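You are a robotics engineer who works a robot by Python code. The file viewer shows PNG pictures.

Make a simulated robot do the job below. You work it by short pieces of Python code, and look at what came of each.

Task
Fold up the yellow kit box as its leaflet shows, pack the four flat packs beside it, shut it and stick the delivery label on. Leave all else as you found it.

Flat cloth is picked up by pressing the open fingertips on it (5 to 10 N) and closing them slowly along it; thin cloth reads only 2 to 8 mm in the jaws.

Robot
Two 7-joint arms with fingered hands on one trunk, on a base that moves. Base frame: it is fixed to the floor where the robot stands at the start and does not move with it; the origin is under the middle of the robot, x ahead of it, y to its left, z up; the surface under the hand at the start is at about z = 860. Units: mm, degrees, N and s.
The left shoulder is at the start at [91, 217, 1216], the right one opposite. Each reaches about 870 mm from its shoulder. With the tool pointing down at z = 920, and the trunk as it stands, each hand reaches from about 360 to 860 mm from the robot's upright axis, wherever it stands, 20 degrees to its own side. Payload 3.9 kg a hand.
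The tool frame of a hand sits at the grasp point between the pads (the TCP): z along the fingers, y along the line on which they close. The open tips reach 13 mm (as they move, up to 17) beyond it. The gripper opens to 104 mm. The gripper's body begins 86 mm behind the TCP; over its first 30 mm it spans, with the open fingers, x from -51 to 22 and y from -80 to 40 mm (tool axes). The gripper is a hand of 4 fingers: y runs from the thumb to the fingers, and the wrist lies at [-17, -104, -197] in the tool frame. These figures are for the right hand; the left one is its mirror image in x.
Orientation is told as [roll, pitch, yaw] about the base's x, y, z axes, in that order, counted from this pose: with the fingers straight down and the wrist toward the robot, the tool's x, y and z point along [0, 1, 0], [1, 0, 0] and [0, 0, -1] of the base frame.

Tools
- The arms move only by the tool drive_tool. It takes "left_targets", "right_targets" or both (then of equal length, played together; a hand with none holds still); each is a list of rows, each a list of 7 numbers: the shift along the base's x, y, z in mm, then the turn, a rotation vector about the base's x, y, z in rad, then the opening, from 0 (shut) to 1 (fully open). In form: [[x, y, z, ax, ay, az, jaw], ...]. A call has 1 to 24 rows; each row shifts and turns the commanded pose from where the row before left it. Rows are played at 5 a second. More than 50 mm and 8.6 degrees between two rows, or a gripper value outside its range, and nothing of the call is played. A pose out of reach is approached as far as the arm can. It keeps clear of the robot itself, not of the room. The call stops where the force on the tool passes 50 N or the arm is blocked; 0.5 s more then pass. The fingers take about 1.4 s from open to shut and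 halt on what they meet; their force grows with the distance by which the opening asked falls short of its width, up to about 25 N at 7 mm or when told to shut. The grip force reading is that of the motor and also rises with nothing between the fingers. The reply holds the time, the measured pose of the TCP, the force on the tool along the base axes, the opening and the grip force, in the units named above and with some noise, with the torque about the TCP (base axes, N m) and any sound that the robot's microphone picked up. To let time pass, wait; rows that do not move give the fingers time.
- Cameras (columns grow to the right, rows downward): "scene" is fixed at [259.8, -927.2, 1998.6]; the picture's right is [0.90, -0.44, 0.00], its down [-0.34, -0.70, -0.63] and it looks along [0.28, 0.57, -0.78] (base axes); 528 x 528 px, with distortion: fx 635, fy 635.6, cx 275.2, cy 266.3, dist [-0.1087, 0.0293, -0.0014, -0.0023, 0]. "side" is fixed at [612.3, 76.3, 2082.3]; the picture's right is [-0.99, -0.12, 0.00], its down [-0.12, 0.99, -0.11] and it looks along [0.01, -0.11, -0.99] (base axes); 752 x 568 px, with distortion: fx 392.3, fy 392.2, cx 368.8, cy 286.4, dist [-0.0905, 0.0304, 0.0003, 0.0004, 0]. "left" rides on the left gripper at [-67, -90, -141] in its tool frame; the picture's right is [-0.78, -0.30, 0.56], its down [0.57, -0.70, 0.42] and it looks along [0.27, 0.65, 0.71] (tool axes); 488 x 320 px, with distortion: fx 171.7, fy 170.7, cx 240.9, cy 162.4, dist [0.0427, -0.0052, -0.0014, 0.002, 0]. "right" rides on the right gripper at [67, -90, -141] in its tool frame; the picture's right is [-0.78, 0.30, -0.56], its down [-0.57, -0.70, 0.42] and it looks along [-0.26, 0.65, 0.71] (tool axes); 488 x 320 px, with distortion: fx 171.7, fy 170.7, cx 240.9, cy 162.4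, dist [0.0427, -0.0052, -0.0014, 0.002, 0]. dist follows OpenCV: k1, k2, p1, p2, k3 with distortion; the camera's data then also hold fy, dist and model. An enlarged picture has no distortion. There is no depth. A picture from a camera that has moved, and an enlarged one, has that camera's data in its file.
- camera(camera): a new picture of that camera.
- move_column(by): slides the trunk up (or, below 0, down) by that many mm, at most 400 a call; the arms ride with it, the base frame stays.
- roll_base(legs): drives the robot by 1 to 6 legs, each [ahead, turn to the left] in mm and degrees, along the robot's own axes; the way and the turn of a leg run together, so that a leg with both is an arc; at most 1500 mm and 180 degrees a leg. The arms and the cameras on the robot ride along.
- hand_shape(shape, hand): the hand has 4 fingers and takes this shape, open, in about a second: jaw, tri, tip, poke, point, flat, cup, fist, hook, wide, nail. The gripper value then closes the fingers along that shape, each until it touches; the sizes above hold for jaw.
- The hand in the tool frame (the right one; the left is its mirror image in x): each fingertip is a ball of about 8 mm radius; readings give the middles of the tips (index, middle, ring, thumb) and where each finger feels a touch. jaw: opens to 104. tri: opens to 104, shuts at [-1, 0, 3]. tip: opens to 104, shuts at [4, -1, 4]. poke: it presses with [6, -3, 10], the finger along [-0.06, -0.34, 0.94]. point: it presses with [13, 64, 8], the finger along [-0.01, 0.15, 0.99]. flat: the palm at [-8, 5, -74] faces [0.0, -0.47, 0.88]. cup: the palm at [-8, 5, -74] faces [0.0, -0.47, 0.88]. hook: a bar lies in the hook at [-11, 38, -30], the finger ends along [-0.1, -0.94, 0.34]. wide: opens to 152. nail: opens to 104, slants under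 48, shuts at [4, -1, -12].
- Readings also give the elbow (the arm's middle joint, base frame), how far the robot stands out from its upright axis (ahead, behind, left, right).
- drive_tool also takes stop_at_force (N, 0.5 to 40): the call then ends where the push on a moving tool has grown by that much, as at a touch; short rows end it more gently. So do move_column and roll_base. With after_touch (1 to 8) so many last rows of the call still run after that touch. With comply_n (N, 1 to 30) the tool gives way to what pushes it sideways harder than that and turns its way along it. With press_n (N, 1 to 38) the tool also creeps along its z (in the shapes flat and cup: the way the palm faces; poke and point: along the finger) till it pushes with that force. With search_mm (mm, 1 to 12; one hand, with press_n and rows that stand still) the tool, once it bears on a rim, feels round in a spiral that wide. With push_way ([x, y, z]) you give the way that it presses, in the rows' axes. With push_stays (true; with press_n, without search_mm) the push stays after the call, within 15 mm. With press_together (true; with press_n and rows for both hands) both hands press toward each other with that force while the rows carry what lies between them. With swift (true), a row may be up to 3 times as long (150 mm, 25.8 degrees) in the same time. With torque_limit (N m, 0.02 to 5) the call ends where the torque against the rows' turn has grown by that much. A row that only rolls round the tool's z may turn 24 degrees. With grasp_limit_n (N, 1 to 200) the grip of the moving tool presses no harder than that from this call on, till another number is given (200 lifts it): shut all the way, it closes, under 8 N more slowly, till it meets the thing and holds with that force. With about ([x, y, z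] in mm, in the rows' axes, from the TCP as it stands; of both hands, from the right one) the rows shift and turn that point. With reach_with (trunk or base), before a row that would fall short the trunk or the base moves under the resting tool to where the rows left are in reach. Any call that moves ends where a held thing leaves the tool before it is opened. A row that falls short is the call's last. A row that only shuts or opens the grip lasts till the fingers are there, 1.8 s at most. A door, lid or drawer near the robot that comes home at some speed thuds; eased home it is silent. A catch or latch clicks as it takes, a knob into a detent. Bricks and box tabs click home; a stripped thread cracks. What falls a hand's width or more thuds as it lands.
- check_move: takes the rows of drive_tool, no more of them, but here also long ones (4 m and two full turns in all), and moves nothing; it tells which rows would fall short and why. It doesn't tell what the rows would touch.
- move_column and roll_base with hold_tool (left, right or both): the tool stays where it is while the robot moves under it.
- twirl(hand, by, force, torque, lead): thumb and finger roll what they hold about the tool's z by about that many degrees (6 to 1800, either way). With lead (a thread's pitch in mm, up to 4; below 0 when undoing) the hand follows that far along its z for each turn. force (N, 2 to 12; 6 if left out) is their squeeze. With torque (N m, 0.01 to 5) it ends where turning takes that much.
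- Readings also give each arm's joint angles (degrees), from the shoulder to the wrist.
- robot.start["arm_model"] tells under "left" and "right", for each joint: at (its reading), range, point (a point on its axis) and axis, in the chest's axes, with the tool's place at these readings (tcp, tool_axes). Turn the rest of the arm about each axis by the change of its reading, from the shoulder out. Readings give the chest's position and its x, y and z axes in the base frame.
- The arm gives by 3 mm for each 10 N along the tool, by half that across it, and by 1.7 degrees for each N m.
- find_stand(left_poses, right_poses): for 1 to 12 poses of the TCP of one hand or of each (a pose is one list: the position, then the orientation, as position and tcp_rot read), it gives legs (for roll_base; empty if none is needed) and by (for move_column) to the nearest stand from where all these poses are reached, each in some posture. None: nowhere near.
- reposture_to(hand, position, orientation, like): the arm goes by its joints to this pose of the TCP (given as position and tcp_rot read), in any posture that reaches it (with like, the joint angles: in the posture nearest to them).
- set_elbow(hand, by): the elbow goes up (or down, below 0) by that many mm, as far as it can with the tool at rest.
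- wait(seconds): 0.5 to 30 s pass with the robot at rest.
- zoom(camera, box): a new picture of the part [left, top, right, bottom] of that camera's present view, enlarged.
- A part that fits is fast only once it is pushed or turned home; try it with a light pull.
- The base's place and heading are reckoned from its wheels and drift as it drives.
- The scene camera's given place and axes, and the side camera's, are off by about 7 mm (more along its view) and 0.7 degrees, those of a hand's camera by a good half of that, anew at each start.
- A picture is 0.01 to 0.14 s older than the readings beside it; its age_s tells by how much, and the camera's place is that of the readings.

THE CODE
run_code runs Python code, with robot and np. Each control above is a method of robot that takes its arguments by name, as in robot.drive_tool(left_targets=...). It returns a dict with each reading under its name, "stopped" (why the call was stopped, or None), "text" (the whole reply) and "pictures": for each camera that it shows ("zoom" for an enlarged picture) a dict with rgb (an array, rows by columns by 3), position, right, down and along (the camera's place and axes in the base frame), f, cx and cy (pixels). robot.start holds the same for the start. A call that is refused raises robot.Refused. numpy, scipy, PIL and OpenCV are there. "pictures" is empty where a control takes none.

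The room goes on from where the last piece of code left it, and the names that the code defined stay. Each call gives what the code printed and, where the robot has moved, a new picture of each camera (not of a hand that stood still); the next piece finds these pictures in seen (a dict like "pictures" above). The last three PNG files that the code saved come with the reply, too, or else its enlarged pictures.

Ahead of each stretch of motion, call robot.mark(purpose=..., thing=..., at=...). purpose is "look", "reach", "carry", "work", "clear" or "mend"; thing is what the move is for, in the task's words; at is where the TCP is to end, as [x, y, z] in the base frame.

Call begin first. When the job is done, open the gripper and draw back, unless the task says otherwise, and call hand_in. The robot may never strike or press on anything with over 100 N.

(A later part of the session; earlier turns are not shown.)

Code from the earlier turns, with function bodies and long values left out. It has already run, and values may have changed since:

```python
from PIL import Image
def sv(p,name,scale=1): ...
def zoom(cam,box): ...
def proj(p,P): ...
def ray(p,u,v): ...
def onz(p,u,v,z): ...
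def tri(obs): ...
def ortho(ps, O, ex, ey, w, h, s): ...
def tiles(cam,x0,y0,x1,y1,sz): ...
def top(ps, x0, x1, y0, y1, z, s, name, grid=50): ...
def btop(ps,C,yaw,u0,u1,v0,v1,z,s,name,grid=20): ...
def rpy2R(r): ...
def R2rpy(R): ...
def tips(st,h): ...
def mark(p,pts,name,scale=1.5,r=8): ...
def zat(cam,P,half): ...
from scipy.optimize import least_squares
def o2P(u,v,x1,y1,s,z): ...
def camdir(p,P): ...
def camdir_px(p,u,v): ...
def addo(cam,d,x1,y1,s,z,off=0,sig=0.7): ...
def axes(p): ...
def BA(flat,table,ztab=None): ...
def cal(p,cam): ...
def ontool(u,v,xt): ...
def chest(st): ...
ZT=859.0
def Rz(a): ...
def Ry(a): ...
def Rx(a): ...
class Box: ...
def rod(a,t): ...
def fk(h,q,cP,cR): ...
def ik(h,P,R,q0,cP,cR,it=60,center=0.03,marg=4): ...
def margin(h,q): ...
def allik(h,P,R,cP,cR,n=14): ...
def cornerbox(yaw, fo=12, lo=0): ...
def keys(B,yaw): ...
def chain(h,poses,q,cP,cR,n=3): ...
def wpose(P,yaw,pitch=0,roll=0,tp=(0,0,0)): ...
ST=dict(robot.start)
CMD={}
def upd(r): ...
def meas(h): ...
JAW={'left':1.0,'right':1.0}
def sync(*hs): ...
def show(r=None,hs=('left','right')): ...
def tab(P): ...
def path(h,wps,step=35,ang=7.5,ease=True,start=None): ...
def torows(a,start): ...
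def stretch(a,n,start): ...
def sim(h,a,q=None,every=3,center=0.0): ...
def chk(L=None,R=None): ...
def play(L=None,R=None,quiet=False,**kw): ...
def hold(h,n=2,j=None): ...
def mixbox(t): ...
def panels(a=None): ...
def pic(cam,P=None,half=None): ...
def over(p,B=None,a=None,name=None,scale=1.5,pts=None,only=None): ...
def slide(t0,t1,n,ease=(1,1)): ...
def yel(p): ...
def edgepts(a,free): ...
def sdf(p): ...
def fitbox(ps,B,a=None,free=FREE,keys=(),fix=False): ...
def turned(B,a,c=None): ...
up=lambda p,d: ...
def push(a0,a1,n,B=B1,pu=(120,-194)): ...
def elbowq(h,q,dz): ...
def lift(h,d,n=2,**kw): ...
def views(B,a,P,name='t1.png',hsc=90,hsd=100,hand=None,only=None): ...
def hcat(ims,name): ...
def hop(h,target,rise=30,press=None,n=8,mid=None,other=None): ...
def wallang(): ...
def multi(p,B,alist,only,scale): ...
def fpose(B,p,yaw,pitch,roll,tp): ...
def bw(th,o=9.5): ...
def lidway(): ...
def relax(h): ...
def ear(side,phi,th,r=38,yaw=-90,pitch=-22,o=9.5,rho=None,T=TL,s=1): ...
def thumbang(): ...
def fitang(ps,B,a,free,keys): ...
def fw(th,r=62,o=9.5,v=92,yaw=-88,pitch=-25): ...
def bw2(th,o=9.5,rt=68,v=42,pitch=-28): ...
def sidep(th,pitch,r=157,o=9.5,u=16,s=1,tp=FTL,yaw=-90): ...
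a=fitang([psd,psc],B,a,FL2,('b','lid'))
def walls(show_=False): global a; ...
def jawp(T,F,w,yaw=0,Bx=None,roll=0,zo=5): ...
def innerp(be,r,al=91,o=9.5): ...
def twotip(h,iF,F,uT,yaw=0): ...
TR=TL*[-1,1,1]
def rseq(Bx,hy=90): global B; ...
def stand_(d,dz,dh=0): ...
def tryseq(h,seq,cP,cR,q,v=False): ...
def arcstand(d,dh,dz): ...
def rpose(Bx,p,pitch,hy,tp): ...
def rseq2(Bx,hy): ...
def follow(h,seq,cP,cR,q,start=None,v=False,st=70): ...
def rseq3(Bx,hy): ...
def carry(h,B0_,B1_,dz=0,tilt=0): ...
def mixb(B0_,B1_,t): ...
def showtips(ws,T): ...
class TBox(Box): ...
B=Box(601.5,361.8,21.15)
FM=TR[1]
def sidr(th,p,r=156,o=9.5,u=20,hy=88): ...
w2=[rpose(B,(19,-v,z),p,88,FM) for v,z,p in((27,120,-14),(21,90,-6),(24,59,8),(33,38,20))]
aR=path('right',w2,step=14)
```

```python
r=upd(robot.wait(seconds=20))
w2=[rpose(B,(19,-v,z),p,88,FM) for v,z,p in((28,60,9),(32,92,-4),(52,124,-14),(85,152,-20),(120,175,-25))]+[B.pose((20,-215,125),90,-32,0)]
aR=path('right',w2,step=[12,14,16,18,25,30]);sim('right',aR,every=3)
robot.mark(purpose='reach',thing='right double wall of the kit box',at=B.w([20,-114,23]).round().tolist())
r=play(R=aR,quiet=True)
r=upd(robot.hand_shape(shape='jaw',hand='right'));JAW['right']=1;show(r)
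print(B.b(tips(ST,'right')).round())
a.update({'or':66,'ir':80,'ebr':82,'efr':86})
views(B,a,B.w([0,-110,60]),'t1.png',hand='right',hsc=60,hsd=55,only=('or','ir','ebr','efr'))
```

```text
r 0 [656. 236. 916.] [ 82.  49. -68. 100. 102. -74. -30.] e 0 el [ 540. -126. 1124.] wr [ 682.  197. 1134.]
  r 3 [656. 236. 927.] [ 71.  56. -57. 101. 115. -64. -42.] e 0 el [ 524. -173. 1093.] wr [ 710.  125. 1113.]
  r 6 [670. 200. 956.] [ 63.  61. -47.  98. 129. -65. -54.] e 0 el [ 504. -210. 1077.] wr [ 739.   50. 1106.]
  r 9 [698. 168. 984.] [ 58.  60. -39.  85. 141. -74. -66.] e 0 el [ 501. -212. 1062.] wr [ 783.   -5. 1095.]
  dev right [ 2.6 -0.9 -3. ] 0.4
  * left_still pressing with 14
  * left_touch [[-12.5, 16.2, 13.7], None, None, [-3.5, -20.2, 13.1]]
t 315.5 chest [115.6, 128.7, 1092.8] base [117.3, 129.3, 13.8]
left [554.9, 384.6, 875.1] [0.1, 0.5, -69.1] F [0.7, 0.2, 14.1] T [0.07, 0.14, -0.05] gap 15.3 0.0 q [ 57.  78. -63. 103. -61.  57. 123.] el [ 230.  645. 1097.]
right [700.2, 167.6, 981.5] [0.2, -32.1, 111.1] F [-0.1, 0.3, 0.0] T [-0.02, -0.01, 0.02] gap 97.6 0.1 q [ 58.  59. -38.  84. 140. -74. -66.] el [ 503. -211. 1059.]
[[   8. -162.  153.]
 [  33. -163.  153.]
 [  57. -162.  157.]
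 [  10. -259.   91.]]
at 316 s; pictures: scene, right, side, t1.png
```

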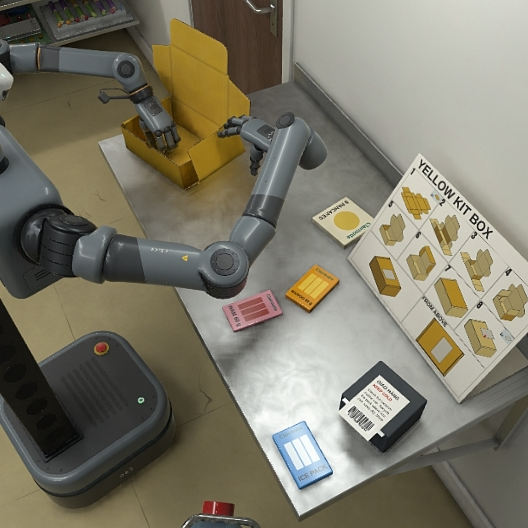

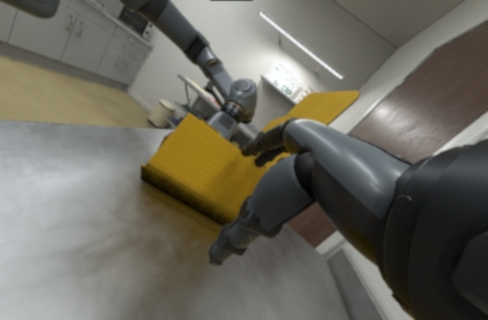

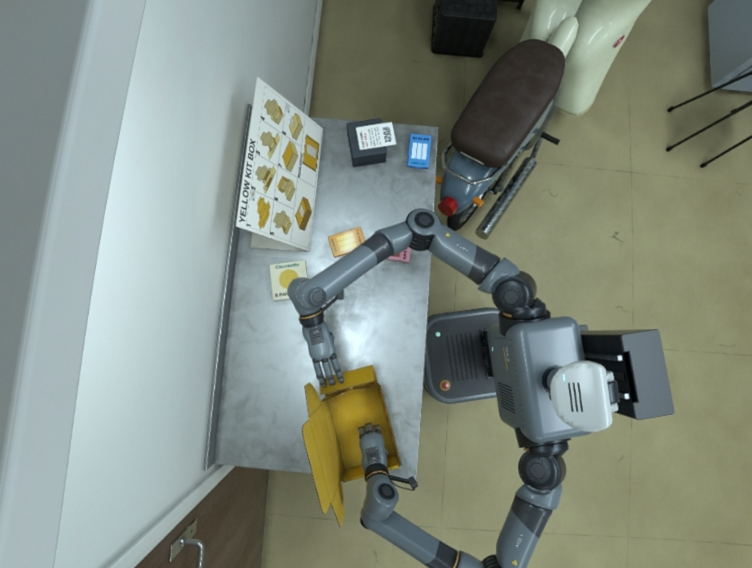

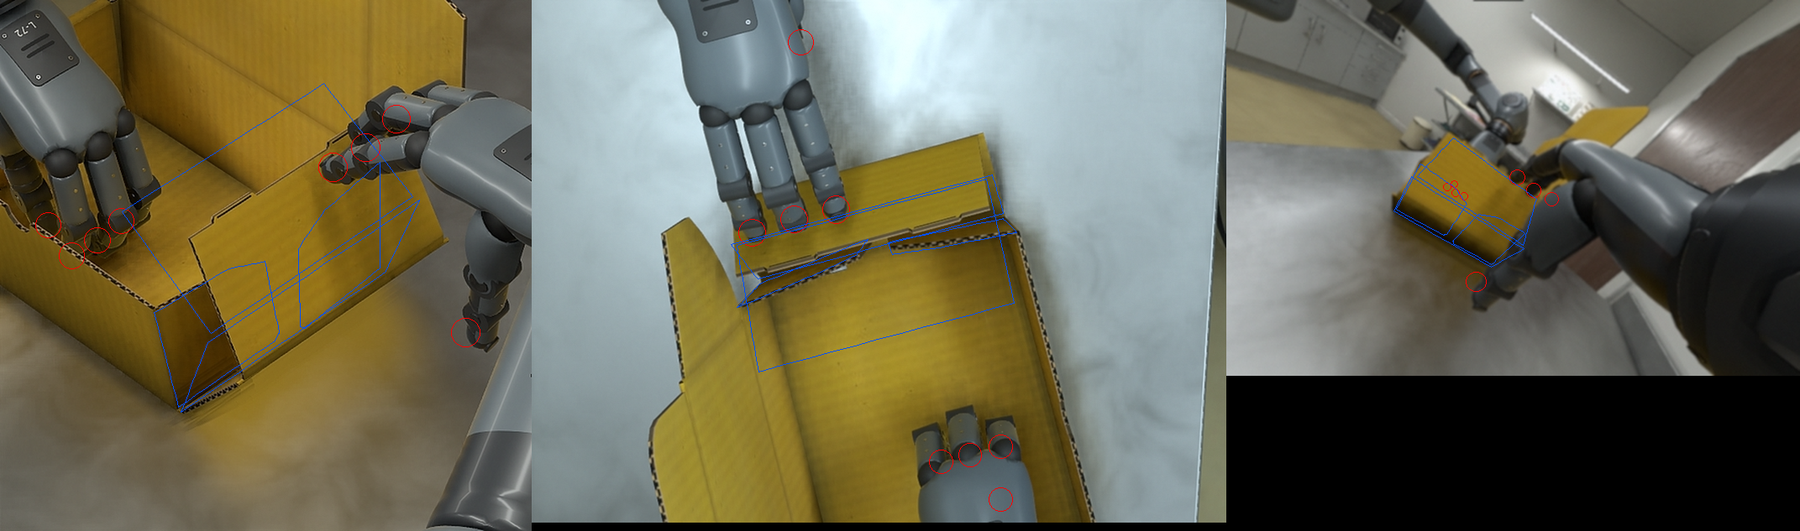

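```python
psc=pic('scene',B.w([0,-110,60]),60);psd=pic('side',B.w([0,-110,60]),55)
def res(x):
    pn=panels({**a,'or':x[0],'ir':x[1]})['ir'];W=B.w(pn)
    return np.r_[proj(psc,W[0])-np.array([243,381])/1.2,proj(psc,W[3])-np.array([190,239])/1.2,proj(psd,W[0])-np.array([982-532,135])/1.1,proj(psd,W[3])-np.array([997-532,212])/1.1]
s_=least_squares(res,[45,80]);print(s_.x,s_.fun.round())
a['or'],a['ir']=s_.x
hcat([over(psc,B,a,scale=1.2,only=('or','ir','ebr','efr')),over(psd,B,a,scale=1.1,only=('or','ir','ebr','efr'))],'t1.png')
print(panels(a)['ir'].round())
```

```text
[56.8 42.6] [24. 32. 40. 25. 77. 46. 68. 17.]
[[ -79. -163.   77.]
 [  79. -163.   77.]
 [  77. -150.  157.]
 [ -77. -150.  157.]]
at 316 s; pictures: t1.png
```

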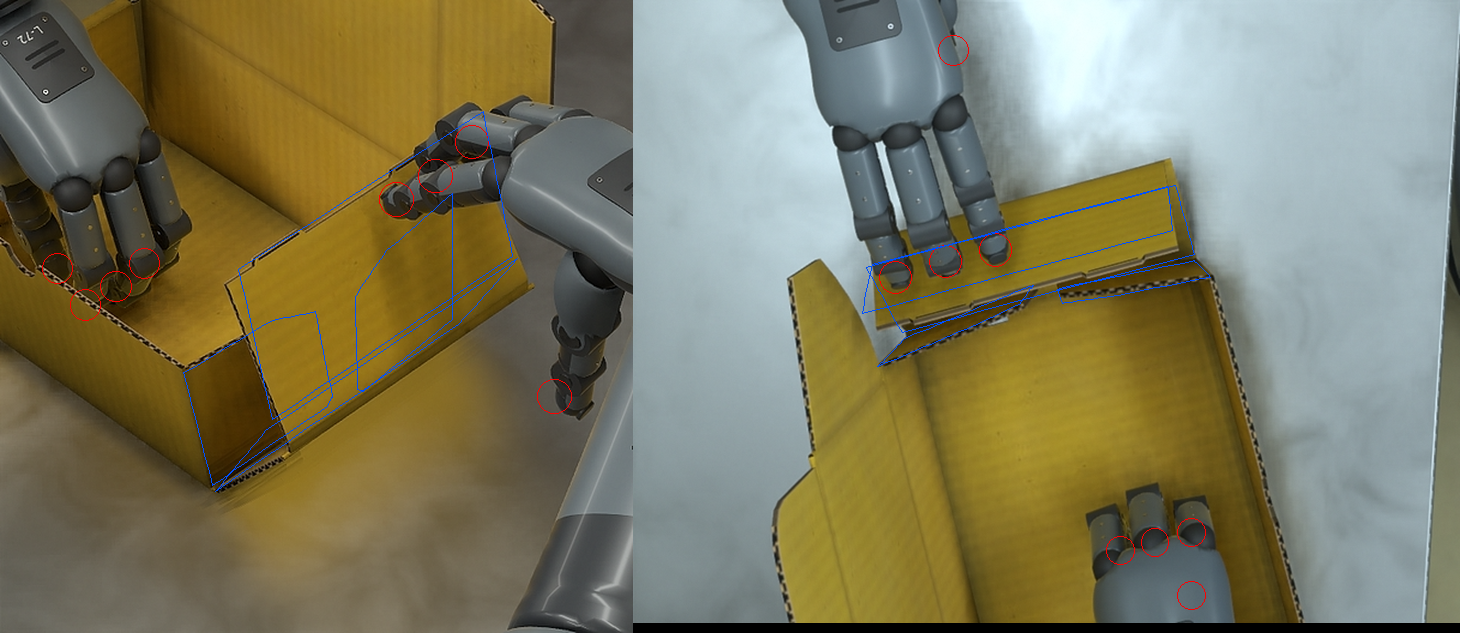

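```python
def res(x):
    pn=panels({**a,'or':x[0],'ir':x[1]})['ir'];W=B.w(pn)
    return np.r_[proj(psc,W[0])-np.array([288,450])/1.2,proj(psc,W[3])-np.array([227,286])/1.2,proj(psd,W[0])-np.array([1168-633,163])/1.1,proj(psd,W[3])-np.array([1178-633,250])/1.1]
s_=least_squares(res,[45,80]);print(s_.x,s_.fun.round())
a['or'],a['ir']=s_.x
print(panels(a)['ir'].round())
def cfg(al,be,r,zt=45,o=9.5):
    d=lambda t:np.array([np.cos(np.radians(t)),np.sin(np.radians(t))])
    F=innerp(be,r,al,o);T=np.array([118,1.5])+zt*d(al)+o*d(al-90)
    return T*[-1,1],F*[-1,1]
for al,be,r_,zt in((43,75,62,70),(60,76,62,62),(75,80,62,55),(88,88,62,50),(90,105,62,45),(90,125,62,40),(90,145,62,32),(90,165,62,26),(90,180,62,22)):
    T,F=cfg(al,be,r_,zt);d=F-T;print(al,be,T.round(),F.round(),round(np.linalg.norm(d)),round(-np.degrees(np.arctan2(d[1],d[0]))))
```

```text
[46.6 69.5] [ 2. -3. -2.  0. -6. -1. -0. -1.]
[[ -79. -175.   67.]
 [  79. -175.   67.]
 [  77. -139.  141.]
 [ -77. -139.  141.]]
43 75 [-176.   42.] [-159.  123.] 83 -78
60 76 [-157.   50.] [-121.  129.] 87 -65
75 80 [-141.   52.] [-85. 122.] 90 -51
88 88 [-129.   51.] [-56. 103.] 90 -35
90 105 [-128.   46.] [-51.  81.] 84 -24
90 125 [-128.   42.] [-56.  59.] 73 -14
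90 145 [-128.   34.] [-69.  41.] 59 -7
90 165 [-128.   28.] [-87.  28.] 41 0
90 180 [-128.   24.] [-102.   23.] 25 2
at 316 s; pictures: none, as the robot has not moved
```

```python
sync('right')
seq_=[((-215,62),(-148,162)),((-180,55),(-120,159)),((-159,55),(-100,159)),((-141,54),(-80,148)),((-129,52),(-60,125)),((-128,49),(-53,100)),((-128,46),(-51,81)),((-128,41),(-56,59))]
w2=[jawp(T,F,-18,90) for T,F in seq_]
aR=path('right',w2,step=[25,20,12,12,12,8,8,8],ang=6);print(len(aR));sim('right',aR,every=3)
```

```text
18
  r 0 [699. 168. 981.] [ 57.  58. -37.  83. 142. -75. -68.] e 0 el [ 499. -210. 1052.] wr [ 787.  -11. 1081.]
  r 3 [689. 188. 975.] [ 48.  52. -32.  80. 151. -73. -76.] e 0 el [ 491. -202. 1008.] wr [ 783.  -10. 1013.]
  r 6 [671. 232. 968.] [ 46.  46. -31.  81. 154. -69. -80.] e 0 el [ 489. -182.  980.] wr [767.  30. 976.]
  r 9 [660. 262. 963.] [ 48.  45. -35.  83. 151. -64. -78.] e 0 el [ 495. -173.  984.] wr [755.  61. 983.]
  r 12 [653. 280. 944.] [ 57.  49. -45.  89. 140. -58. -68.] e 0 el [ 512. -171. 1025.] wr [ 743.   94. 1028.]
  r 15 [651. 283. 925.] [ 67.  51. -55.  93. 128. -57. -56.] e 0 el [ 526. -159. 1067.] wr [ 729.  128. 1066.]
  r 17 [652. 281. 914.] [ 72.  50. -61.  94. 122. -58. -50.] e 0 el [ 532. -148. 1085.] wr [ 721.  149. 1079.]
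at 316 s; pictures: none, as the robot has not moved
```

```python
robot.mark(purpose='work',thing='right inner wall of the kit box',at=aR[-1][0].round().tolist())
r=play(R=aR+[aR[-1]],grasp_limit_n=200);show(hs=('left',))
print(B.b(tips(ST,'right')).round())
a.update({'or':90,'ir':125})
views(B,a,B.w([0,-90,60]),'t1.png',hand='left',hsc=60,hsd=50,only=('or','ir'))
```

```text
dev right [-0.   1.7  3.2] 4.0
STOPPED: stopped in row 19 (right hand): the held thing left the tool; the commanded pose is now the measured one
  * left_still pressing with 14
  * left_touch [[-12.4, 15.8, 12.4], None, None, [-3.6, -20.6, 12.9]]
  * right_touch [[11.8, 35.9, 8.7], None, None, [-0.5, -35.0, 6.2]]
  * right joints allow a turn about the tool's z of [190.0, -140.0]
  * stopped in row 19 (right hand) the held thing left the tool; the commanded pose is now the measured one
t 320.0 chest [116.7, 127.8, 1091.1] base [117.3, 129.3, 13.8]
right [651.9, 283.1, 917.1] [-0.1, -18.0, 111.3] F [-0.3, -0.4, 0.6] T [0.01, 0.0, 0.03] gap 72.3 5.3 q [ 60.  45. -45.  94. 113. -66. -47.] el [ 520. -143. 1028.]
t 320.0 chest [116.7, 127.8, 1091.1] base [117.3, 129.3, 13.8]
left [554.9, 384.1, 875.2] [0.2, 0.4, -69.1] F [0.5, -1.0, 14.5] T [-0.03, 0.1, 0.03] gap 15.3 0.0 q [ 57.  78. -63. 103. -61.  57. 123.] el [ 230.  643. 1097.]
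[[   9.  -52.   67.]
 [  29.  -50.   67.]
 [  52.  -55.   70.]
 [  18. -130.   42.]]
at 320 s; pictures: scene, right, side, t1.png
```

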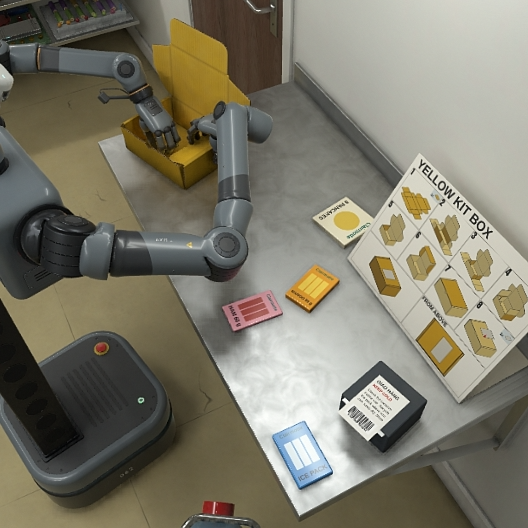

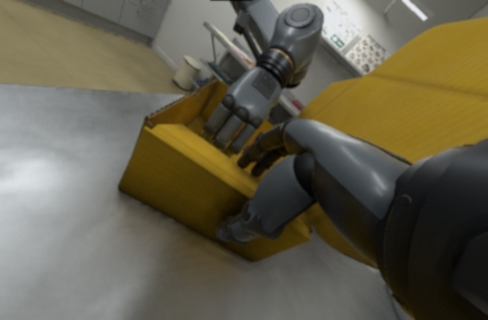

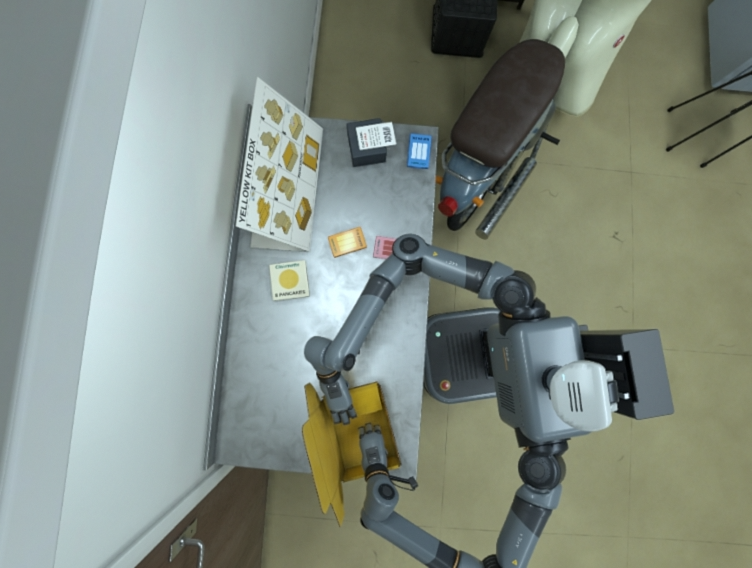

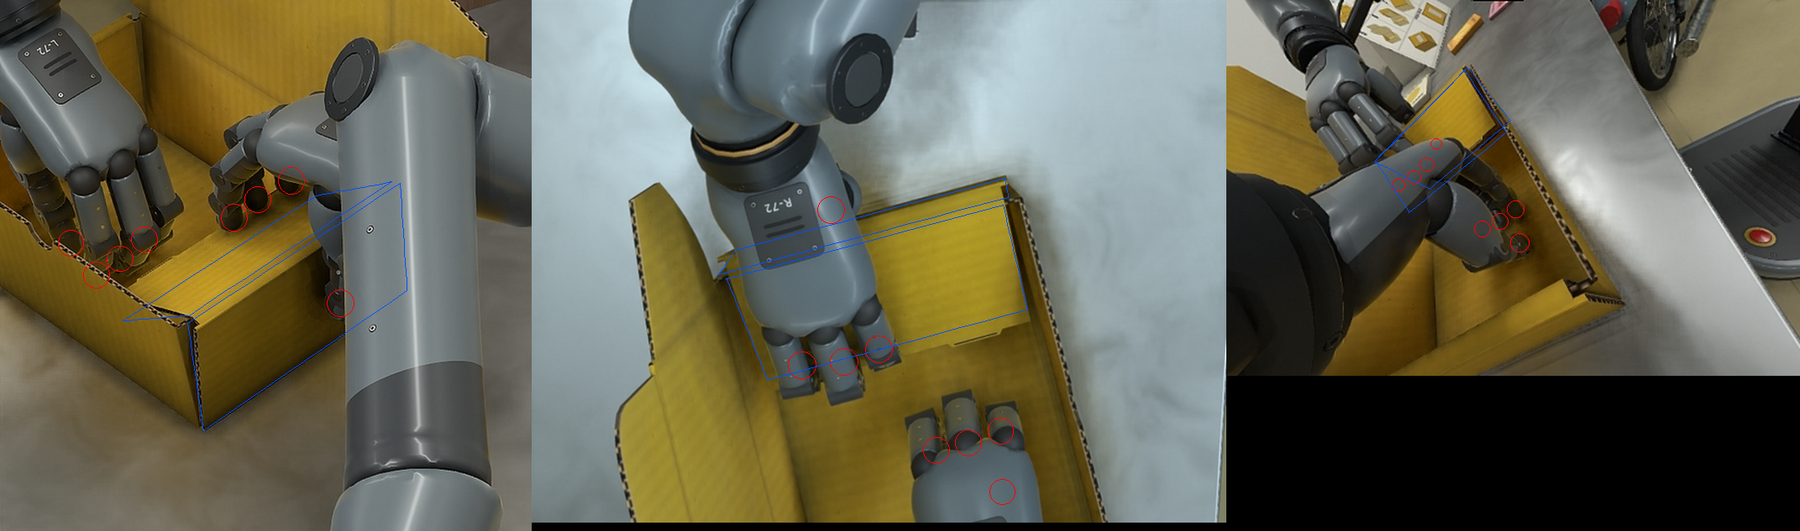

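```python
sync('right');JAW['right']=0.62
seq_=[((-128,40),(-57,57)),((-128,33),(-69,41)),((-128,28),(-87,29)),((-127.5,26),(-102,26))]
w2=[jawp(T,F,-18,90) for T,F in seq_]
aR=path('right',w2,step=5,ang=3.5,ease=False);aR+=[(*aR[-1][:2],0.)]*3;print([round(x[2],2) for x in aR])
r=play(R=aR);show(hs=('left',))
print(B.b(tips(ST,'right')).round())
a.update({'or':90,'ir':180})
views(B,a,B.w([0,-100,50]),'t1.png',hand='left',hsc=50,hsd=45,only=('or','ir'))
```

```text
[0.57, 0.52, 0.47, 0.41, 0.34, 0.27, 0.18, 0.08, 0.0, 0.0, 0.0]
  dev right [-5.4 15.1 13.5] 8.3
STOPPED: stopped in row 5 (right hand): the held thing left the tool; the commanded pose is now the measured one
  * left_still pressing with 14
  * left_touch [[-11.8, 16.4, 12.7], None, None, [-3.7, -19.9, 13.8]]
  * right_touch [[9.8, 26.4, 5.9], [-10.9, 25.3, 7.4], None, [-0.3, -22.8, 2.9]]
  * right joints allow a turn about the tool's z of [190.0, -140.0]
  * stopped in row 5 (right hand) the held thing left the tool; the commanded pose is now the measured one
t 321.5 chest [116.7, 128.2, 1091.1] base [117.3, 129.3, 13.8]
right [654.3, 276.4, 903.5] [0.5, -8.3, 111.2] F [-0.5, 1.7, 0.8] T [0.0, 0.02, -0.03] gap 46.3 5.4 q [ 64.  44. -50.  95. 107. -69. -42.] el [ 531. -135. 1039.]
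t 321.5 chest [116.7, 128.2, 1091.1] base [117.3, 129.3, 13.8]
left [554.9, 384.3, 875.3] [0.1, 0.1, -69.1] F [0.3, -0.7, 15.1] T [-0.13, 0.14, 0.01] gap 15.2 0.0 q [ 57.  78. -63. 103. -61.  57. 122.] el [ 231.  645. 1095.]
[[   8.  -68.   45.]
 [  29.  -66.   46.]
 [  50.  -65.   48.]
 [  18. -128.   37.]]
at 323 s; pictures: scene, right, side, t1.png
```

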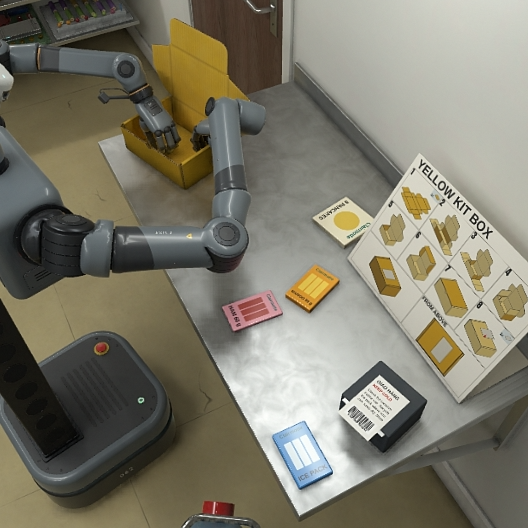

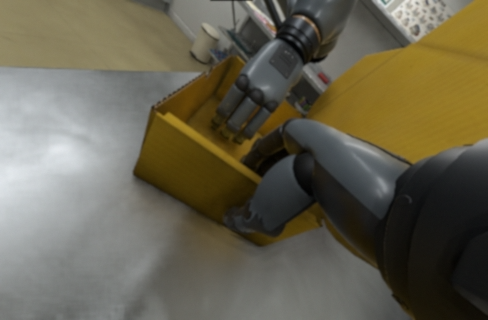

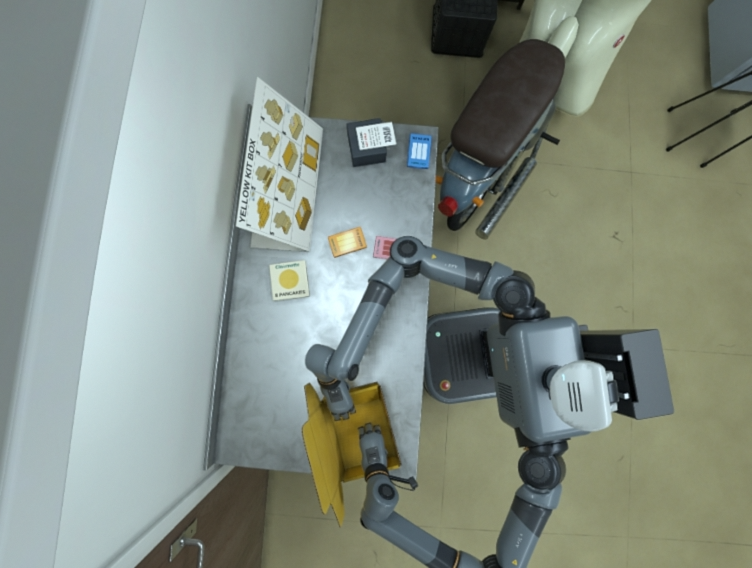

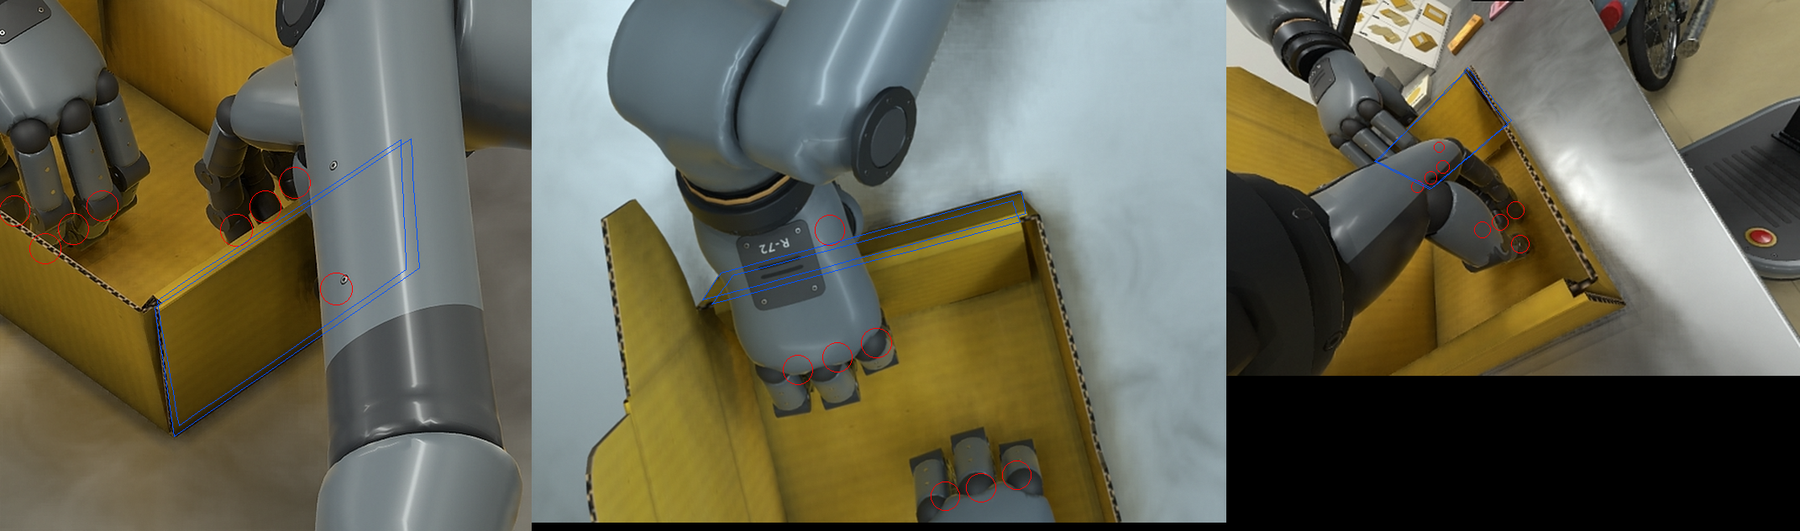

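```python
sync('right');JAW['right']=0.36
seq_=[((-128,29),(-85,31)),((-127.5,26),(-102,26))]
w2=[jawp(T,F,-18,90) for T,F in seq_]
for k in range(3):
    aR=path('right',w2 if k==0 else w2[1:],step=5,ang=3.5,ease=False);aR+=[(*aR[-1][:2],0.)]*3
    r=play(R=aR,quiet=True);print(r['stopped'],ST['right_finger_gap'],ST['right_grasp_force'],r.get('heard'))
    if not r['stopped'] or 'held thing' not in r['stopped']:break
    sync('right');JAW['right']=max(0.08,ST['right_finger_gap']/104-.08)
show(r)
print(B.b(tips(ST,'right')).round())
views(B,a,B.w([0,-100,50]),'t1.png',hand='left',hsc=50,hsd=45,only=('or','ir'))
```

```text
dev right [-1.3  0.   3.9] 0.6
None 13.3 25.2 None
  * left_mean force [0.92, 1.17, 13.66]
  * left_still pressing with 14
  * left_touch [[-12.0, 13.6, 13.2], None, None, [-4.3, -20.3, 12.8]]
  * right_mean force [-0.7, -0.55, 7.05]
  * right_touch [[7.2, 6.2, 2.3], [-11.7, 6.1, 2.0], None, [-0.1, -3.6, -0.1]]
  * right joints allow a turn about the tool's z of [190.0, -140.0]
t 325.6 chest [117.2, 127.6, 1091.1] base [117.3, 129.3, 13.8]
left [554.7, 384.8, 874.9] [0.4, 0.5, -69.1] F [1.1, 0.8, 13.6] T [0.01, 0.12, 0.05] gap 16.0 0.0 q [ 57.  78. -63. 103. -61.  57. 123.] el [ 230.  644. 1098.]
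right [658.4, 261.3, 893.9] [-0.4, -0.2, 110.7] F [-0.8, 0.1, 7.1] T [0.01, 0.04, -0.04] gap 13.3 25.2 q [ 67.  45. -53.  96. 102. -71. -39.] el [ 536. -135. 1055.]
[[   9. -103.   34.]
 [  28. -102.   33.]
 [  48. -102.   36.]
 [  18. -124.   35.]]
at 326 s; pictures: scene, right, side, t1.png
```

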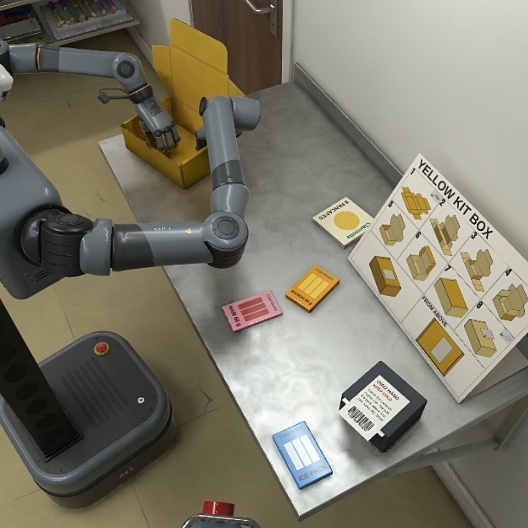

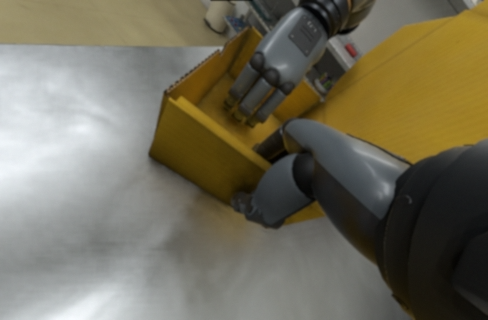

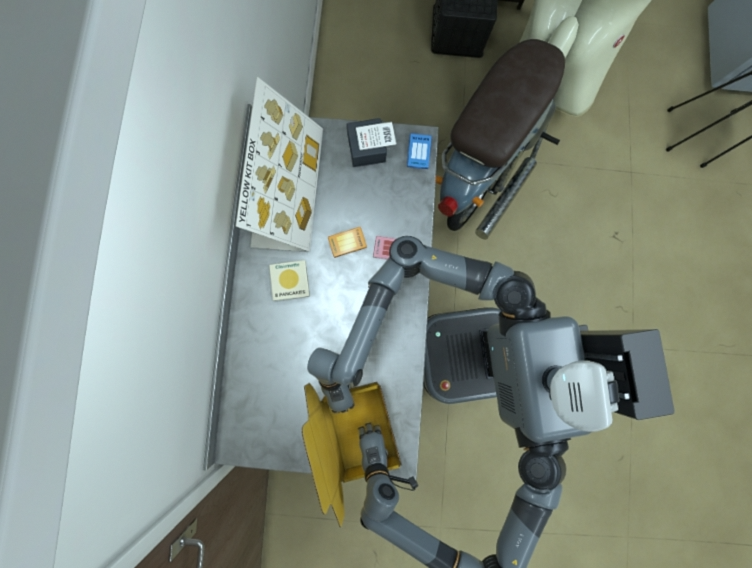

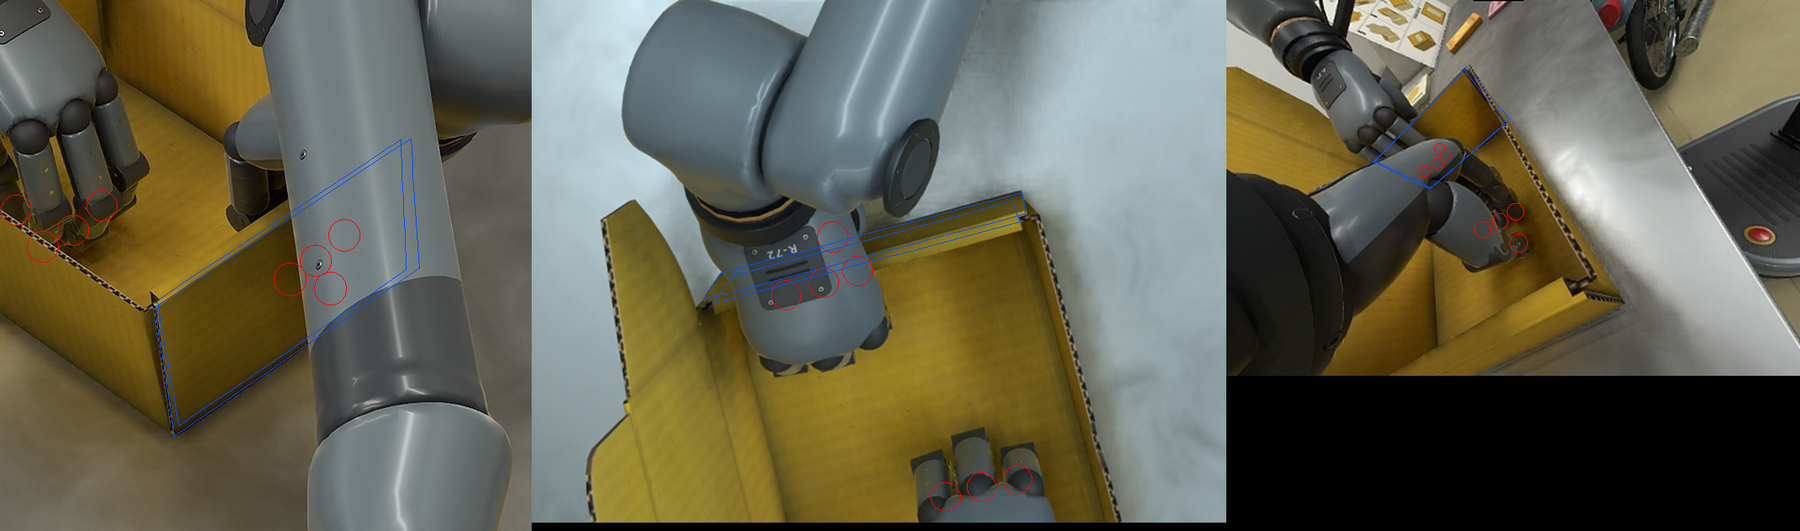

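```python
P,R=CMD['right']
r=play(R=[(P+[0,0,3],R,0.),(P+[0,0,6],R,0.),(P+[0,0,6],R,0.),(P+[0,0,6],R,0.)]);print(B.b(tips(ST,'right')).round(1))
z3=pic('left',B.w([-60,-112,40]),22);z2=pic('side',B.w([-55,-110,50]),20)
hcat([Image.fromarray(z3['rgb']),Image.fromarray(z2['rgb'])],'t1.png')
```

```text
* left_mean force [0.64, 0.64, 14.79]
  * left_still pressing with 14
  * left_touch [[-12.6, 16.1, 12.5], None, None, [-3.8, -20.9, 13.3]]
  * right_mean force [0.0, -0.8, -0.35]
  * right_touch [[8.4, 5.2, 2.6], [-10.3, 5.6, 3.5], [-30.9, 5.7, -1.2], [-0.2, -4.3, 0.3]]
  * right joints allow a turn about the tool's z of [220.0, -140.0]
t 326.8 chest [117.7, 129.0, 1091.4] base [117.3, 129.3, 13.8]
right [658.9, 261.3, 896.8] [-0.3, -0.1, 110.9] F [0.0, 0.0, 0.0] T [-0.03, 0.04, -0.07] gap 9.2 25.4 q [ 67.  45. -53.  96. 102. -72. -39.] el [ 536. -135. 1055.]
[[   8.7 -104.    35. ]
 [  28.5 -103.6   35.2]
 [  48.6 -101.6   39.2]
 [  17.3 -123.3   36.1]]
at 327 s; pictures: scene, right, side, t1.png
```

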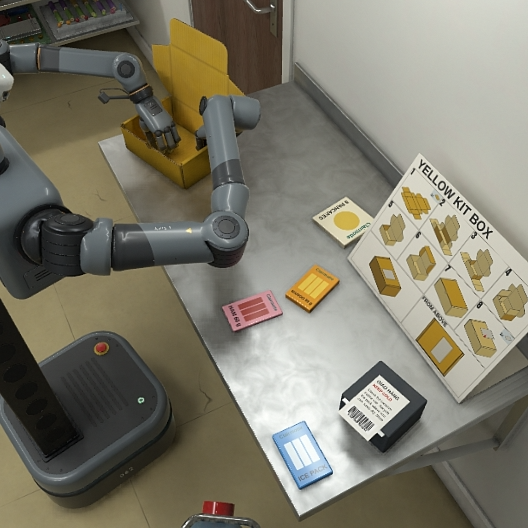

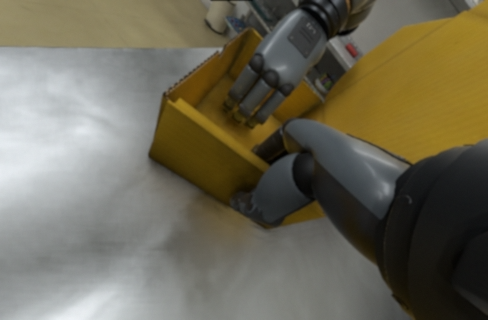

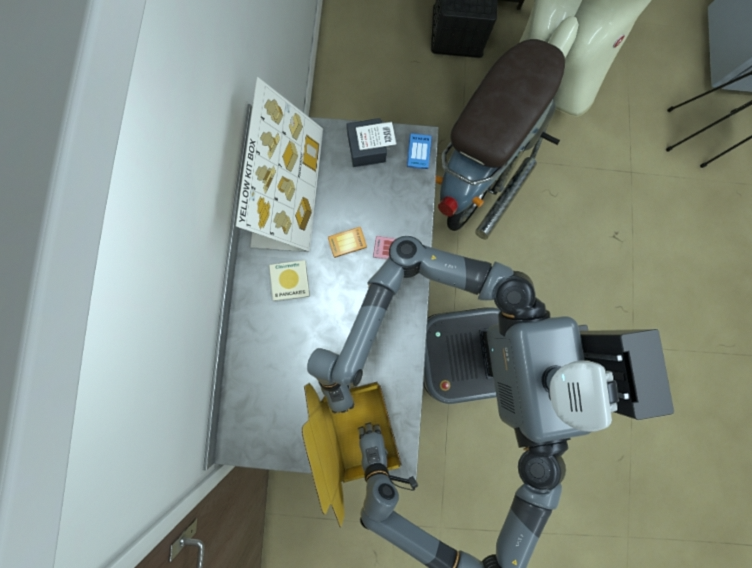

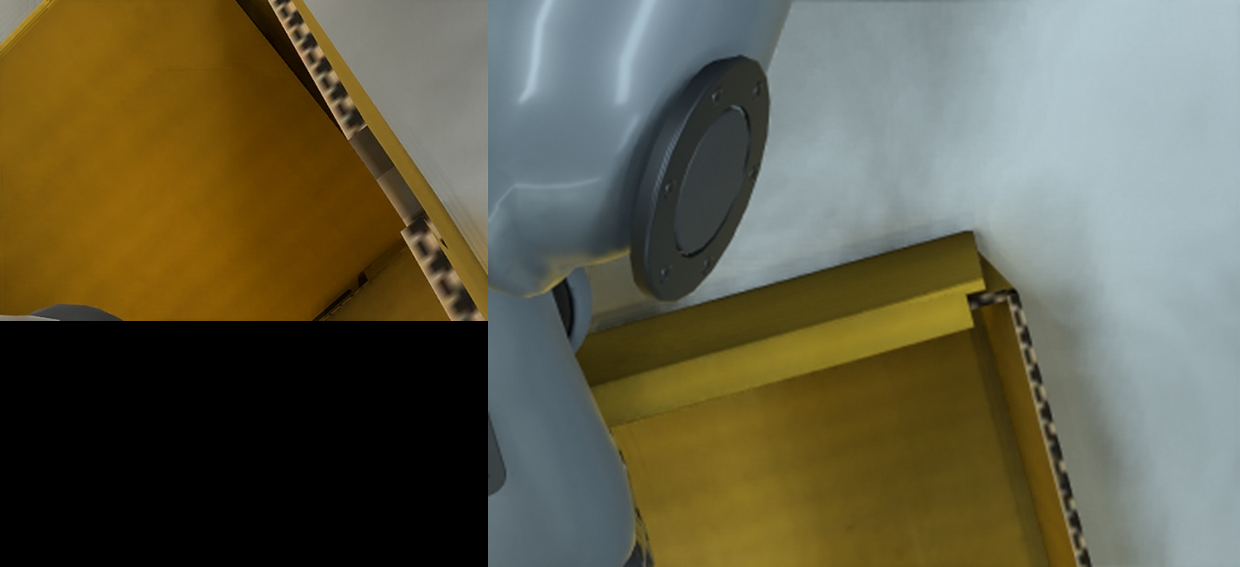

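```python
relax('left');T=np.array(ST['left_fingertips']);P,R=CMD['left']
wl=[(P+[0,0,25],R),B.pose((-45,-10,95),-90,-4,0,T[1]),B.pose((-48,-75,120),-90,-9,0,T[1]),B.pose((-48,-111,113),-90,-10,0,T[1])]
aL=path('left',wl,step=[14,30,30,20]);sim('left',aL,every=4)
robot.mark(purpose='work',thing='top of the right double wall',at=B.pose((-48,-112,96),-90,-10,0,T[1])[0].round().tolist())
r=play(L=aL,quiet=True);sync('left');print(B.b(tips(ST,'left')).round(1),ST['left_contact_force'])
T=np.array(ST['left_fingertips'])
r=play(L=path('left',[B.pose((-48,-112.5,102),-90,-10,0,T[1])],step=5,ease=False),quiet=True)
r=play(R=hold('right',1,0.),grasp_limit_n=6,quiet=True)
print(B.b(tips(ST,'left')).round(1),ST['left_contact_force'],ST['right_finger_gap'])
r=play(L=hold('left',9),press_n=28,push_way=[0,0,-1]);show(hs=('right',))
print(B.b(tips(ST,'left')).round(1))
```

```text
l 0 [555. 384. 876.] [ 57.  78. -63. 103. -61.  57. 123.] e 0 el [ 229.  643. 1099.] wr [ 533.  486. 1074.]
  l 4 [547. 347. 957.] [ 62.  80. -58. 108. -56.  59. 130.] e 0 el [ 229.  643. 1121.] wr [ 520.  463. 1146.]
  l 8 [577. 260. 978.] [ 69.  68. -61. 105. -60.  54. 140.] e 0 el [ 290.  619. 1110.] wr [ 544.  393. 1154.]
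  l 9 [581. 252. 973.] [ 69.  66. -61. 104. -61.  53. 140.] e 0 el [ 296.  616. 1107.] wr [ 547.  386. 1149.]
  dev left [-0.9  2.7 -3.8] 0.4
[[ -66.9 -108.9  109.8]
 [ -47.9 -108.1  109.1]
 [ -28.5 -108.   113.2]
 [ -58.9  -77.2  105.7]] [1.1, 0.0, 0.5]
[[ -68.  -112.   103. ]
 [ -49.  -111.3  102.5]
 [ -29.7 -111.2  106.7]
 [ -59.9  -80.3   98.8]] [-0.4, 0.1, -0.3] 7.9
  dev left [-1.2 -1.4 -5.5] 1.7
  * left_mean force [0.3, 0.91, 19.66]
  * left_touch [[-13.2, 17.0, 13.0], [6.5, 14.6, 12.4], None, None]
  * right_mean force [2.11, 0.54, 0.48]
  * right_touch [[7.9, 4.0, 4.1], [-10.8, 4.6, 2.7], None, [-1.0, -6.0, 2.3]]
  * left joints allow a turn about the tool's z of [110.0, -20.0]
  * heard click, click
t 333.7 chest [113.8, 129.3, 1091.6] base [117.3, 129.3, 13.8]
left [580.0, 249.0, 957.0] [0.3, -11.7, -68.7] F [0.9, 2.5, 28.1] T [-0.58, -0.01, 0.03] gap 13.9 0.0 q [ 66.  66. -61. 105. -62.  50. 139.] el [ 294.  619. 1095.]
t 333.7 chest [113.8, 129.3, 1091.6] base [117.3, 129.3, 13.8]
right [657.3, 260.6, 898.9] [-0.4, 0.0, 110.9] F [2.9, -1.0, 0.2] T [-0.01, -0.02, -0.02] gap 7.4 5.7 q [ 67.  45. -53.  96. 102. -72. -39.] el [ 535. -135. 1052.]
[[ -68.6 -114.1   97.5]
 [ -49.9 -111.9   97.2]
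 [ -30.3 -113.   101.4]
 [ -60.6  -81.6   92. ]]
at 334 s; pictures: scene, left, side
```

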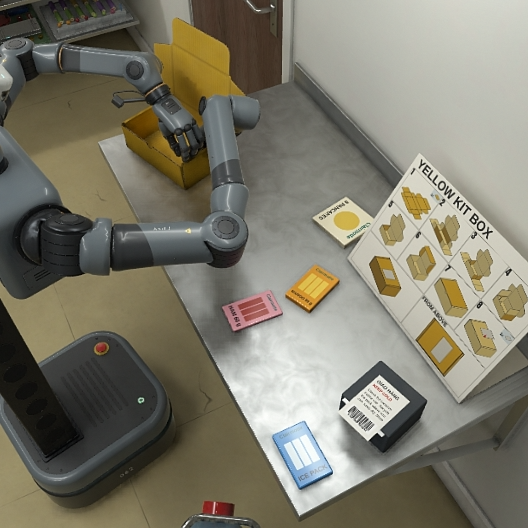

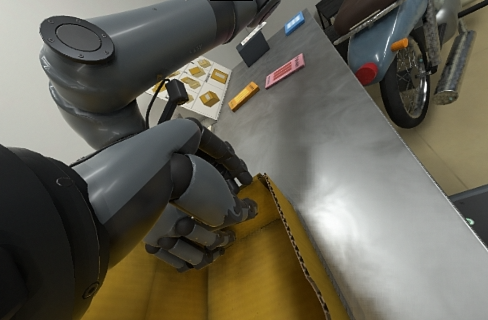

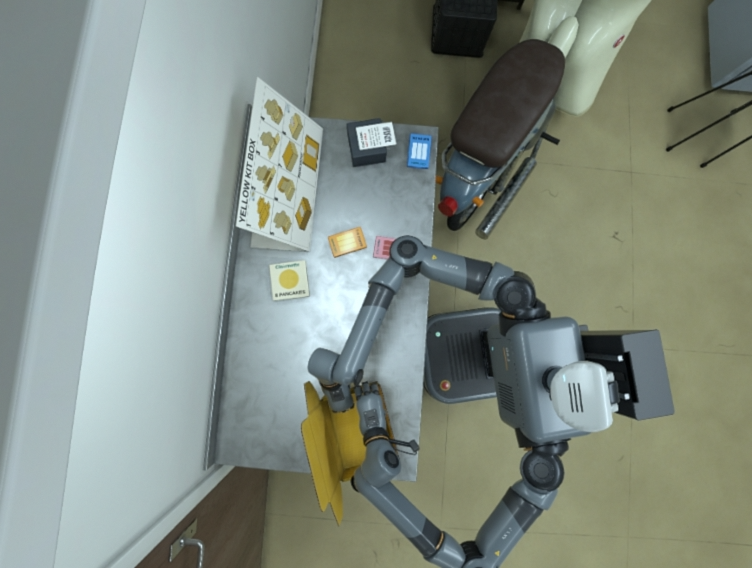

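```python
PKS={'pan':(877,-66),'mango':(710,-205),'ice':(511,-530),'ham':(565,-197)}
ims=[]
for k in('pan','mango','ice'):
    x,y=PKS[k];row=[]
    for cam,hf in(('side',34),('scene',52)):
        p=pic(cam,[x,y,ZT+10],hf);top([p],x-85,x+85,y-85,y+85,ZT+12,2.6,'t1.png',grid=20);row.append(np.array(Image.open('t1.png')))
    ims.append(np.vstack(row))
Image.fromarray(np.hstack(ims)).save('t1.png')
```

```text
at 334 s; pictures: t1.png
```

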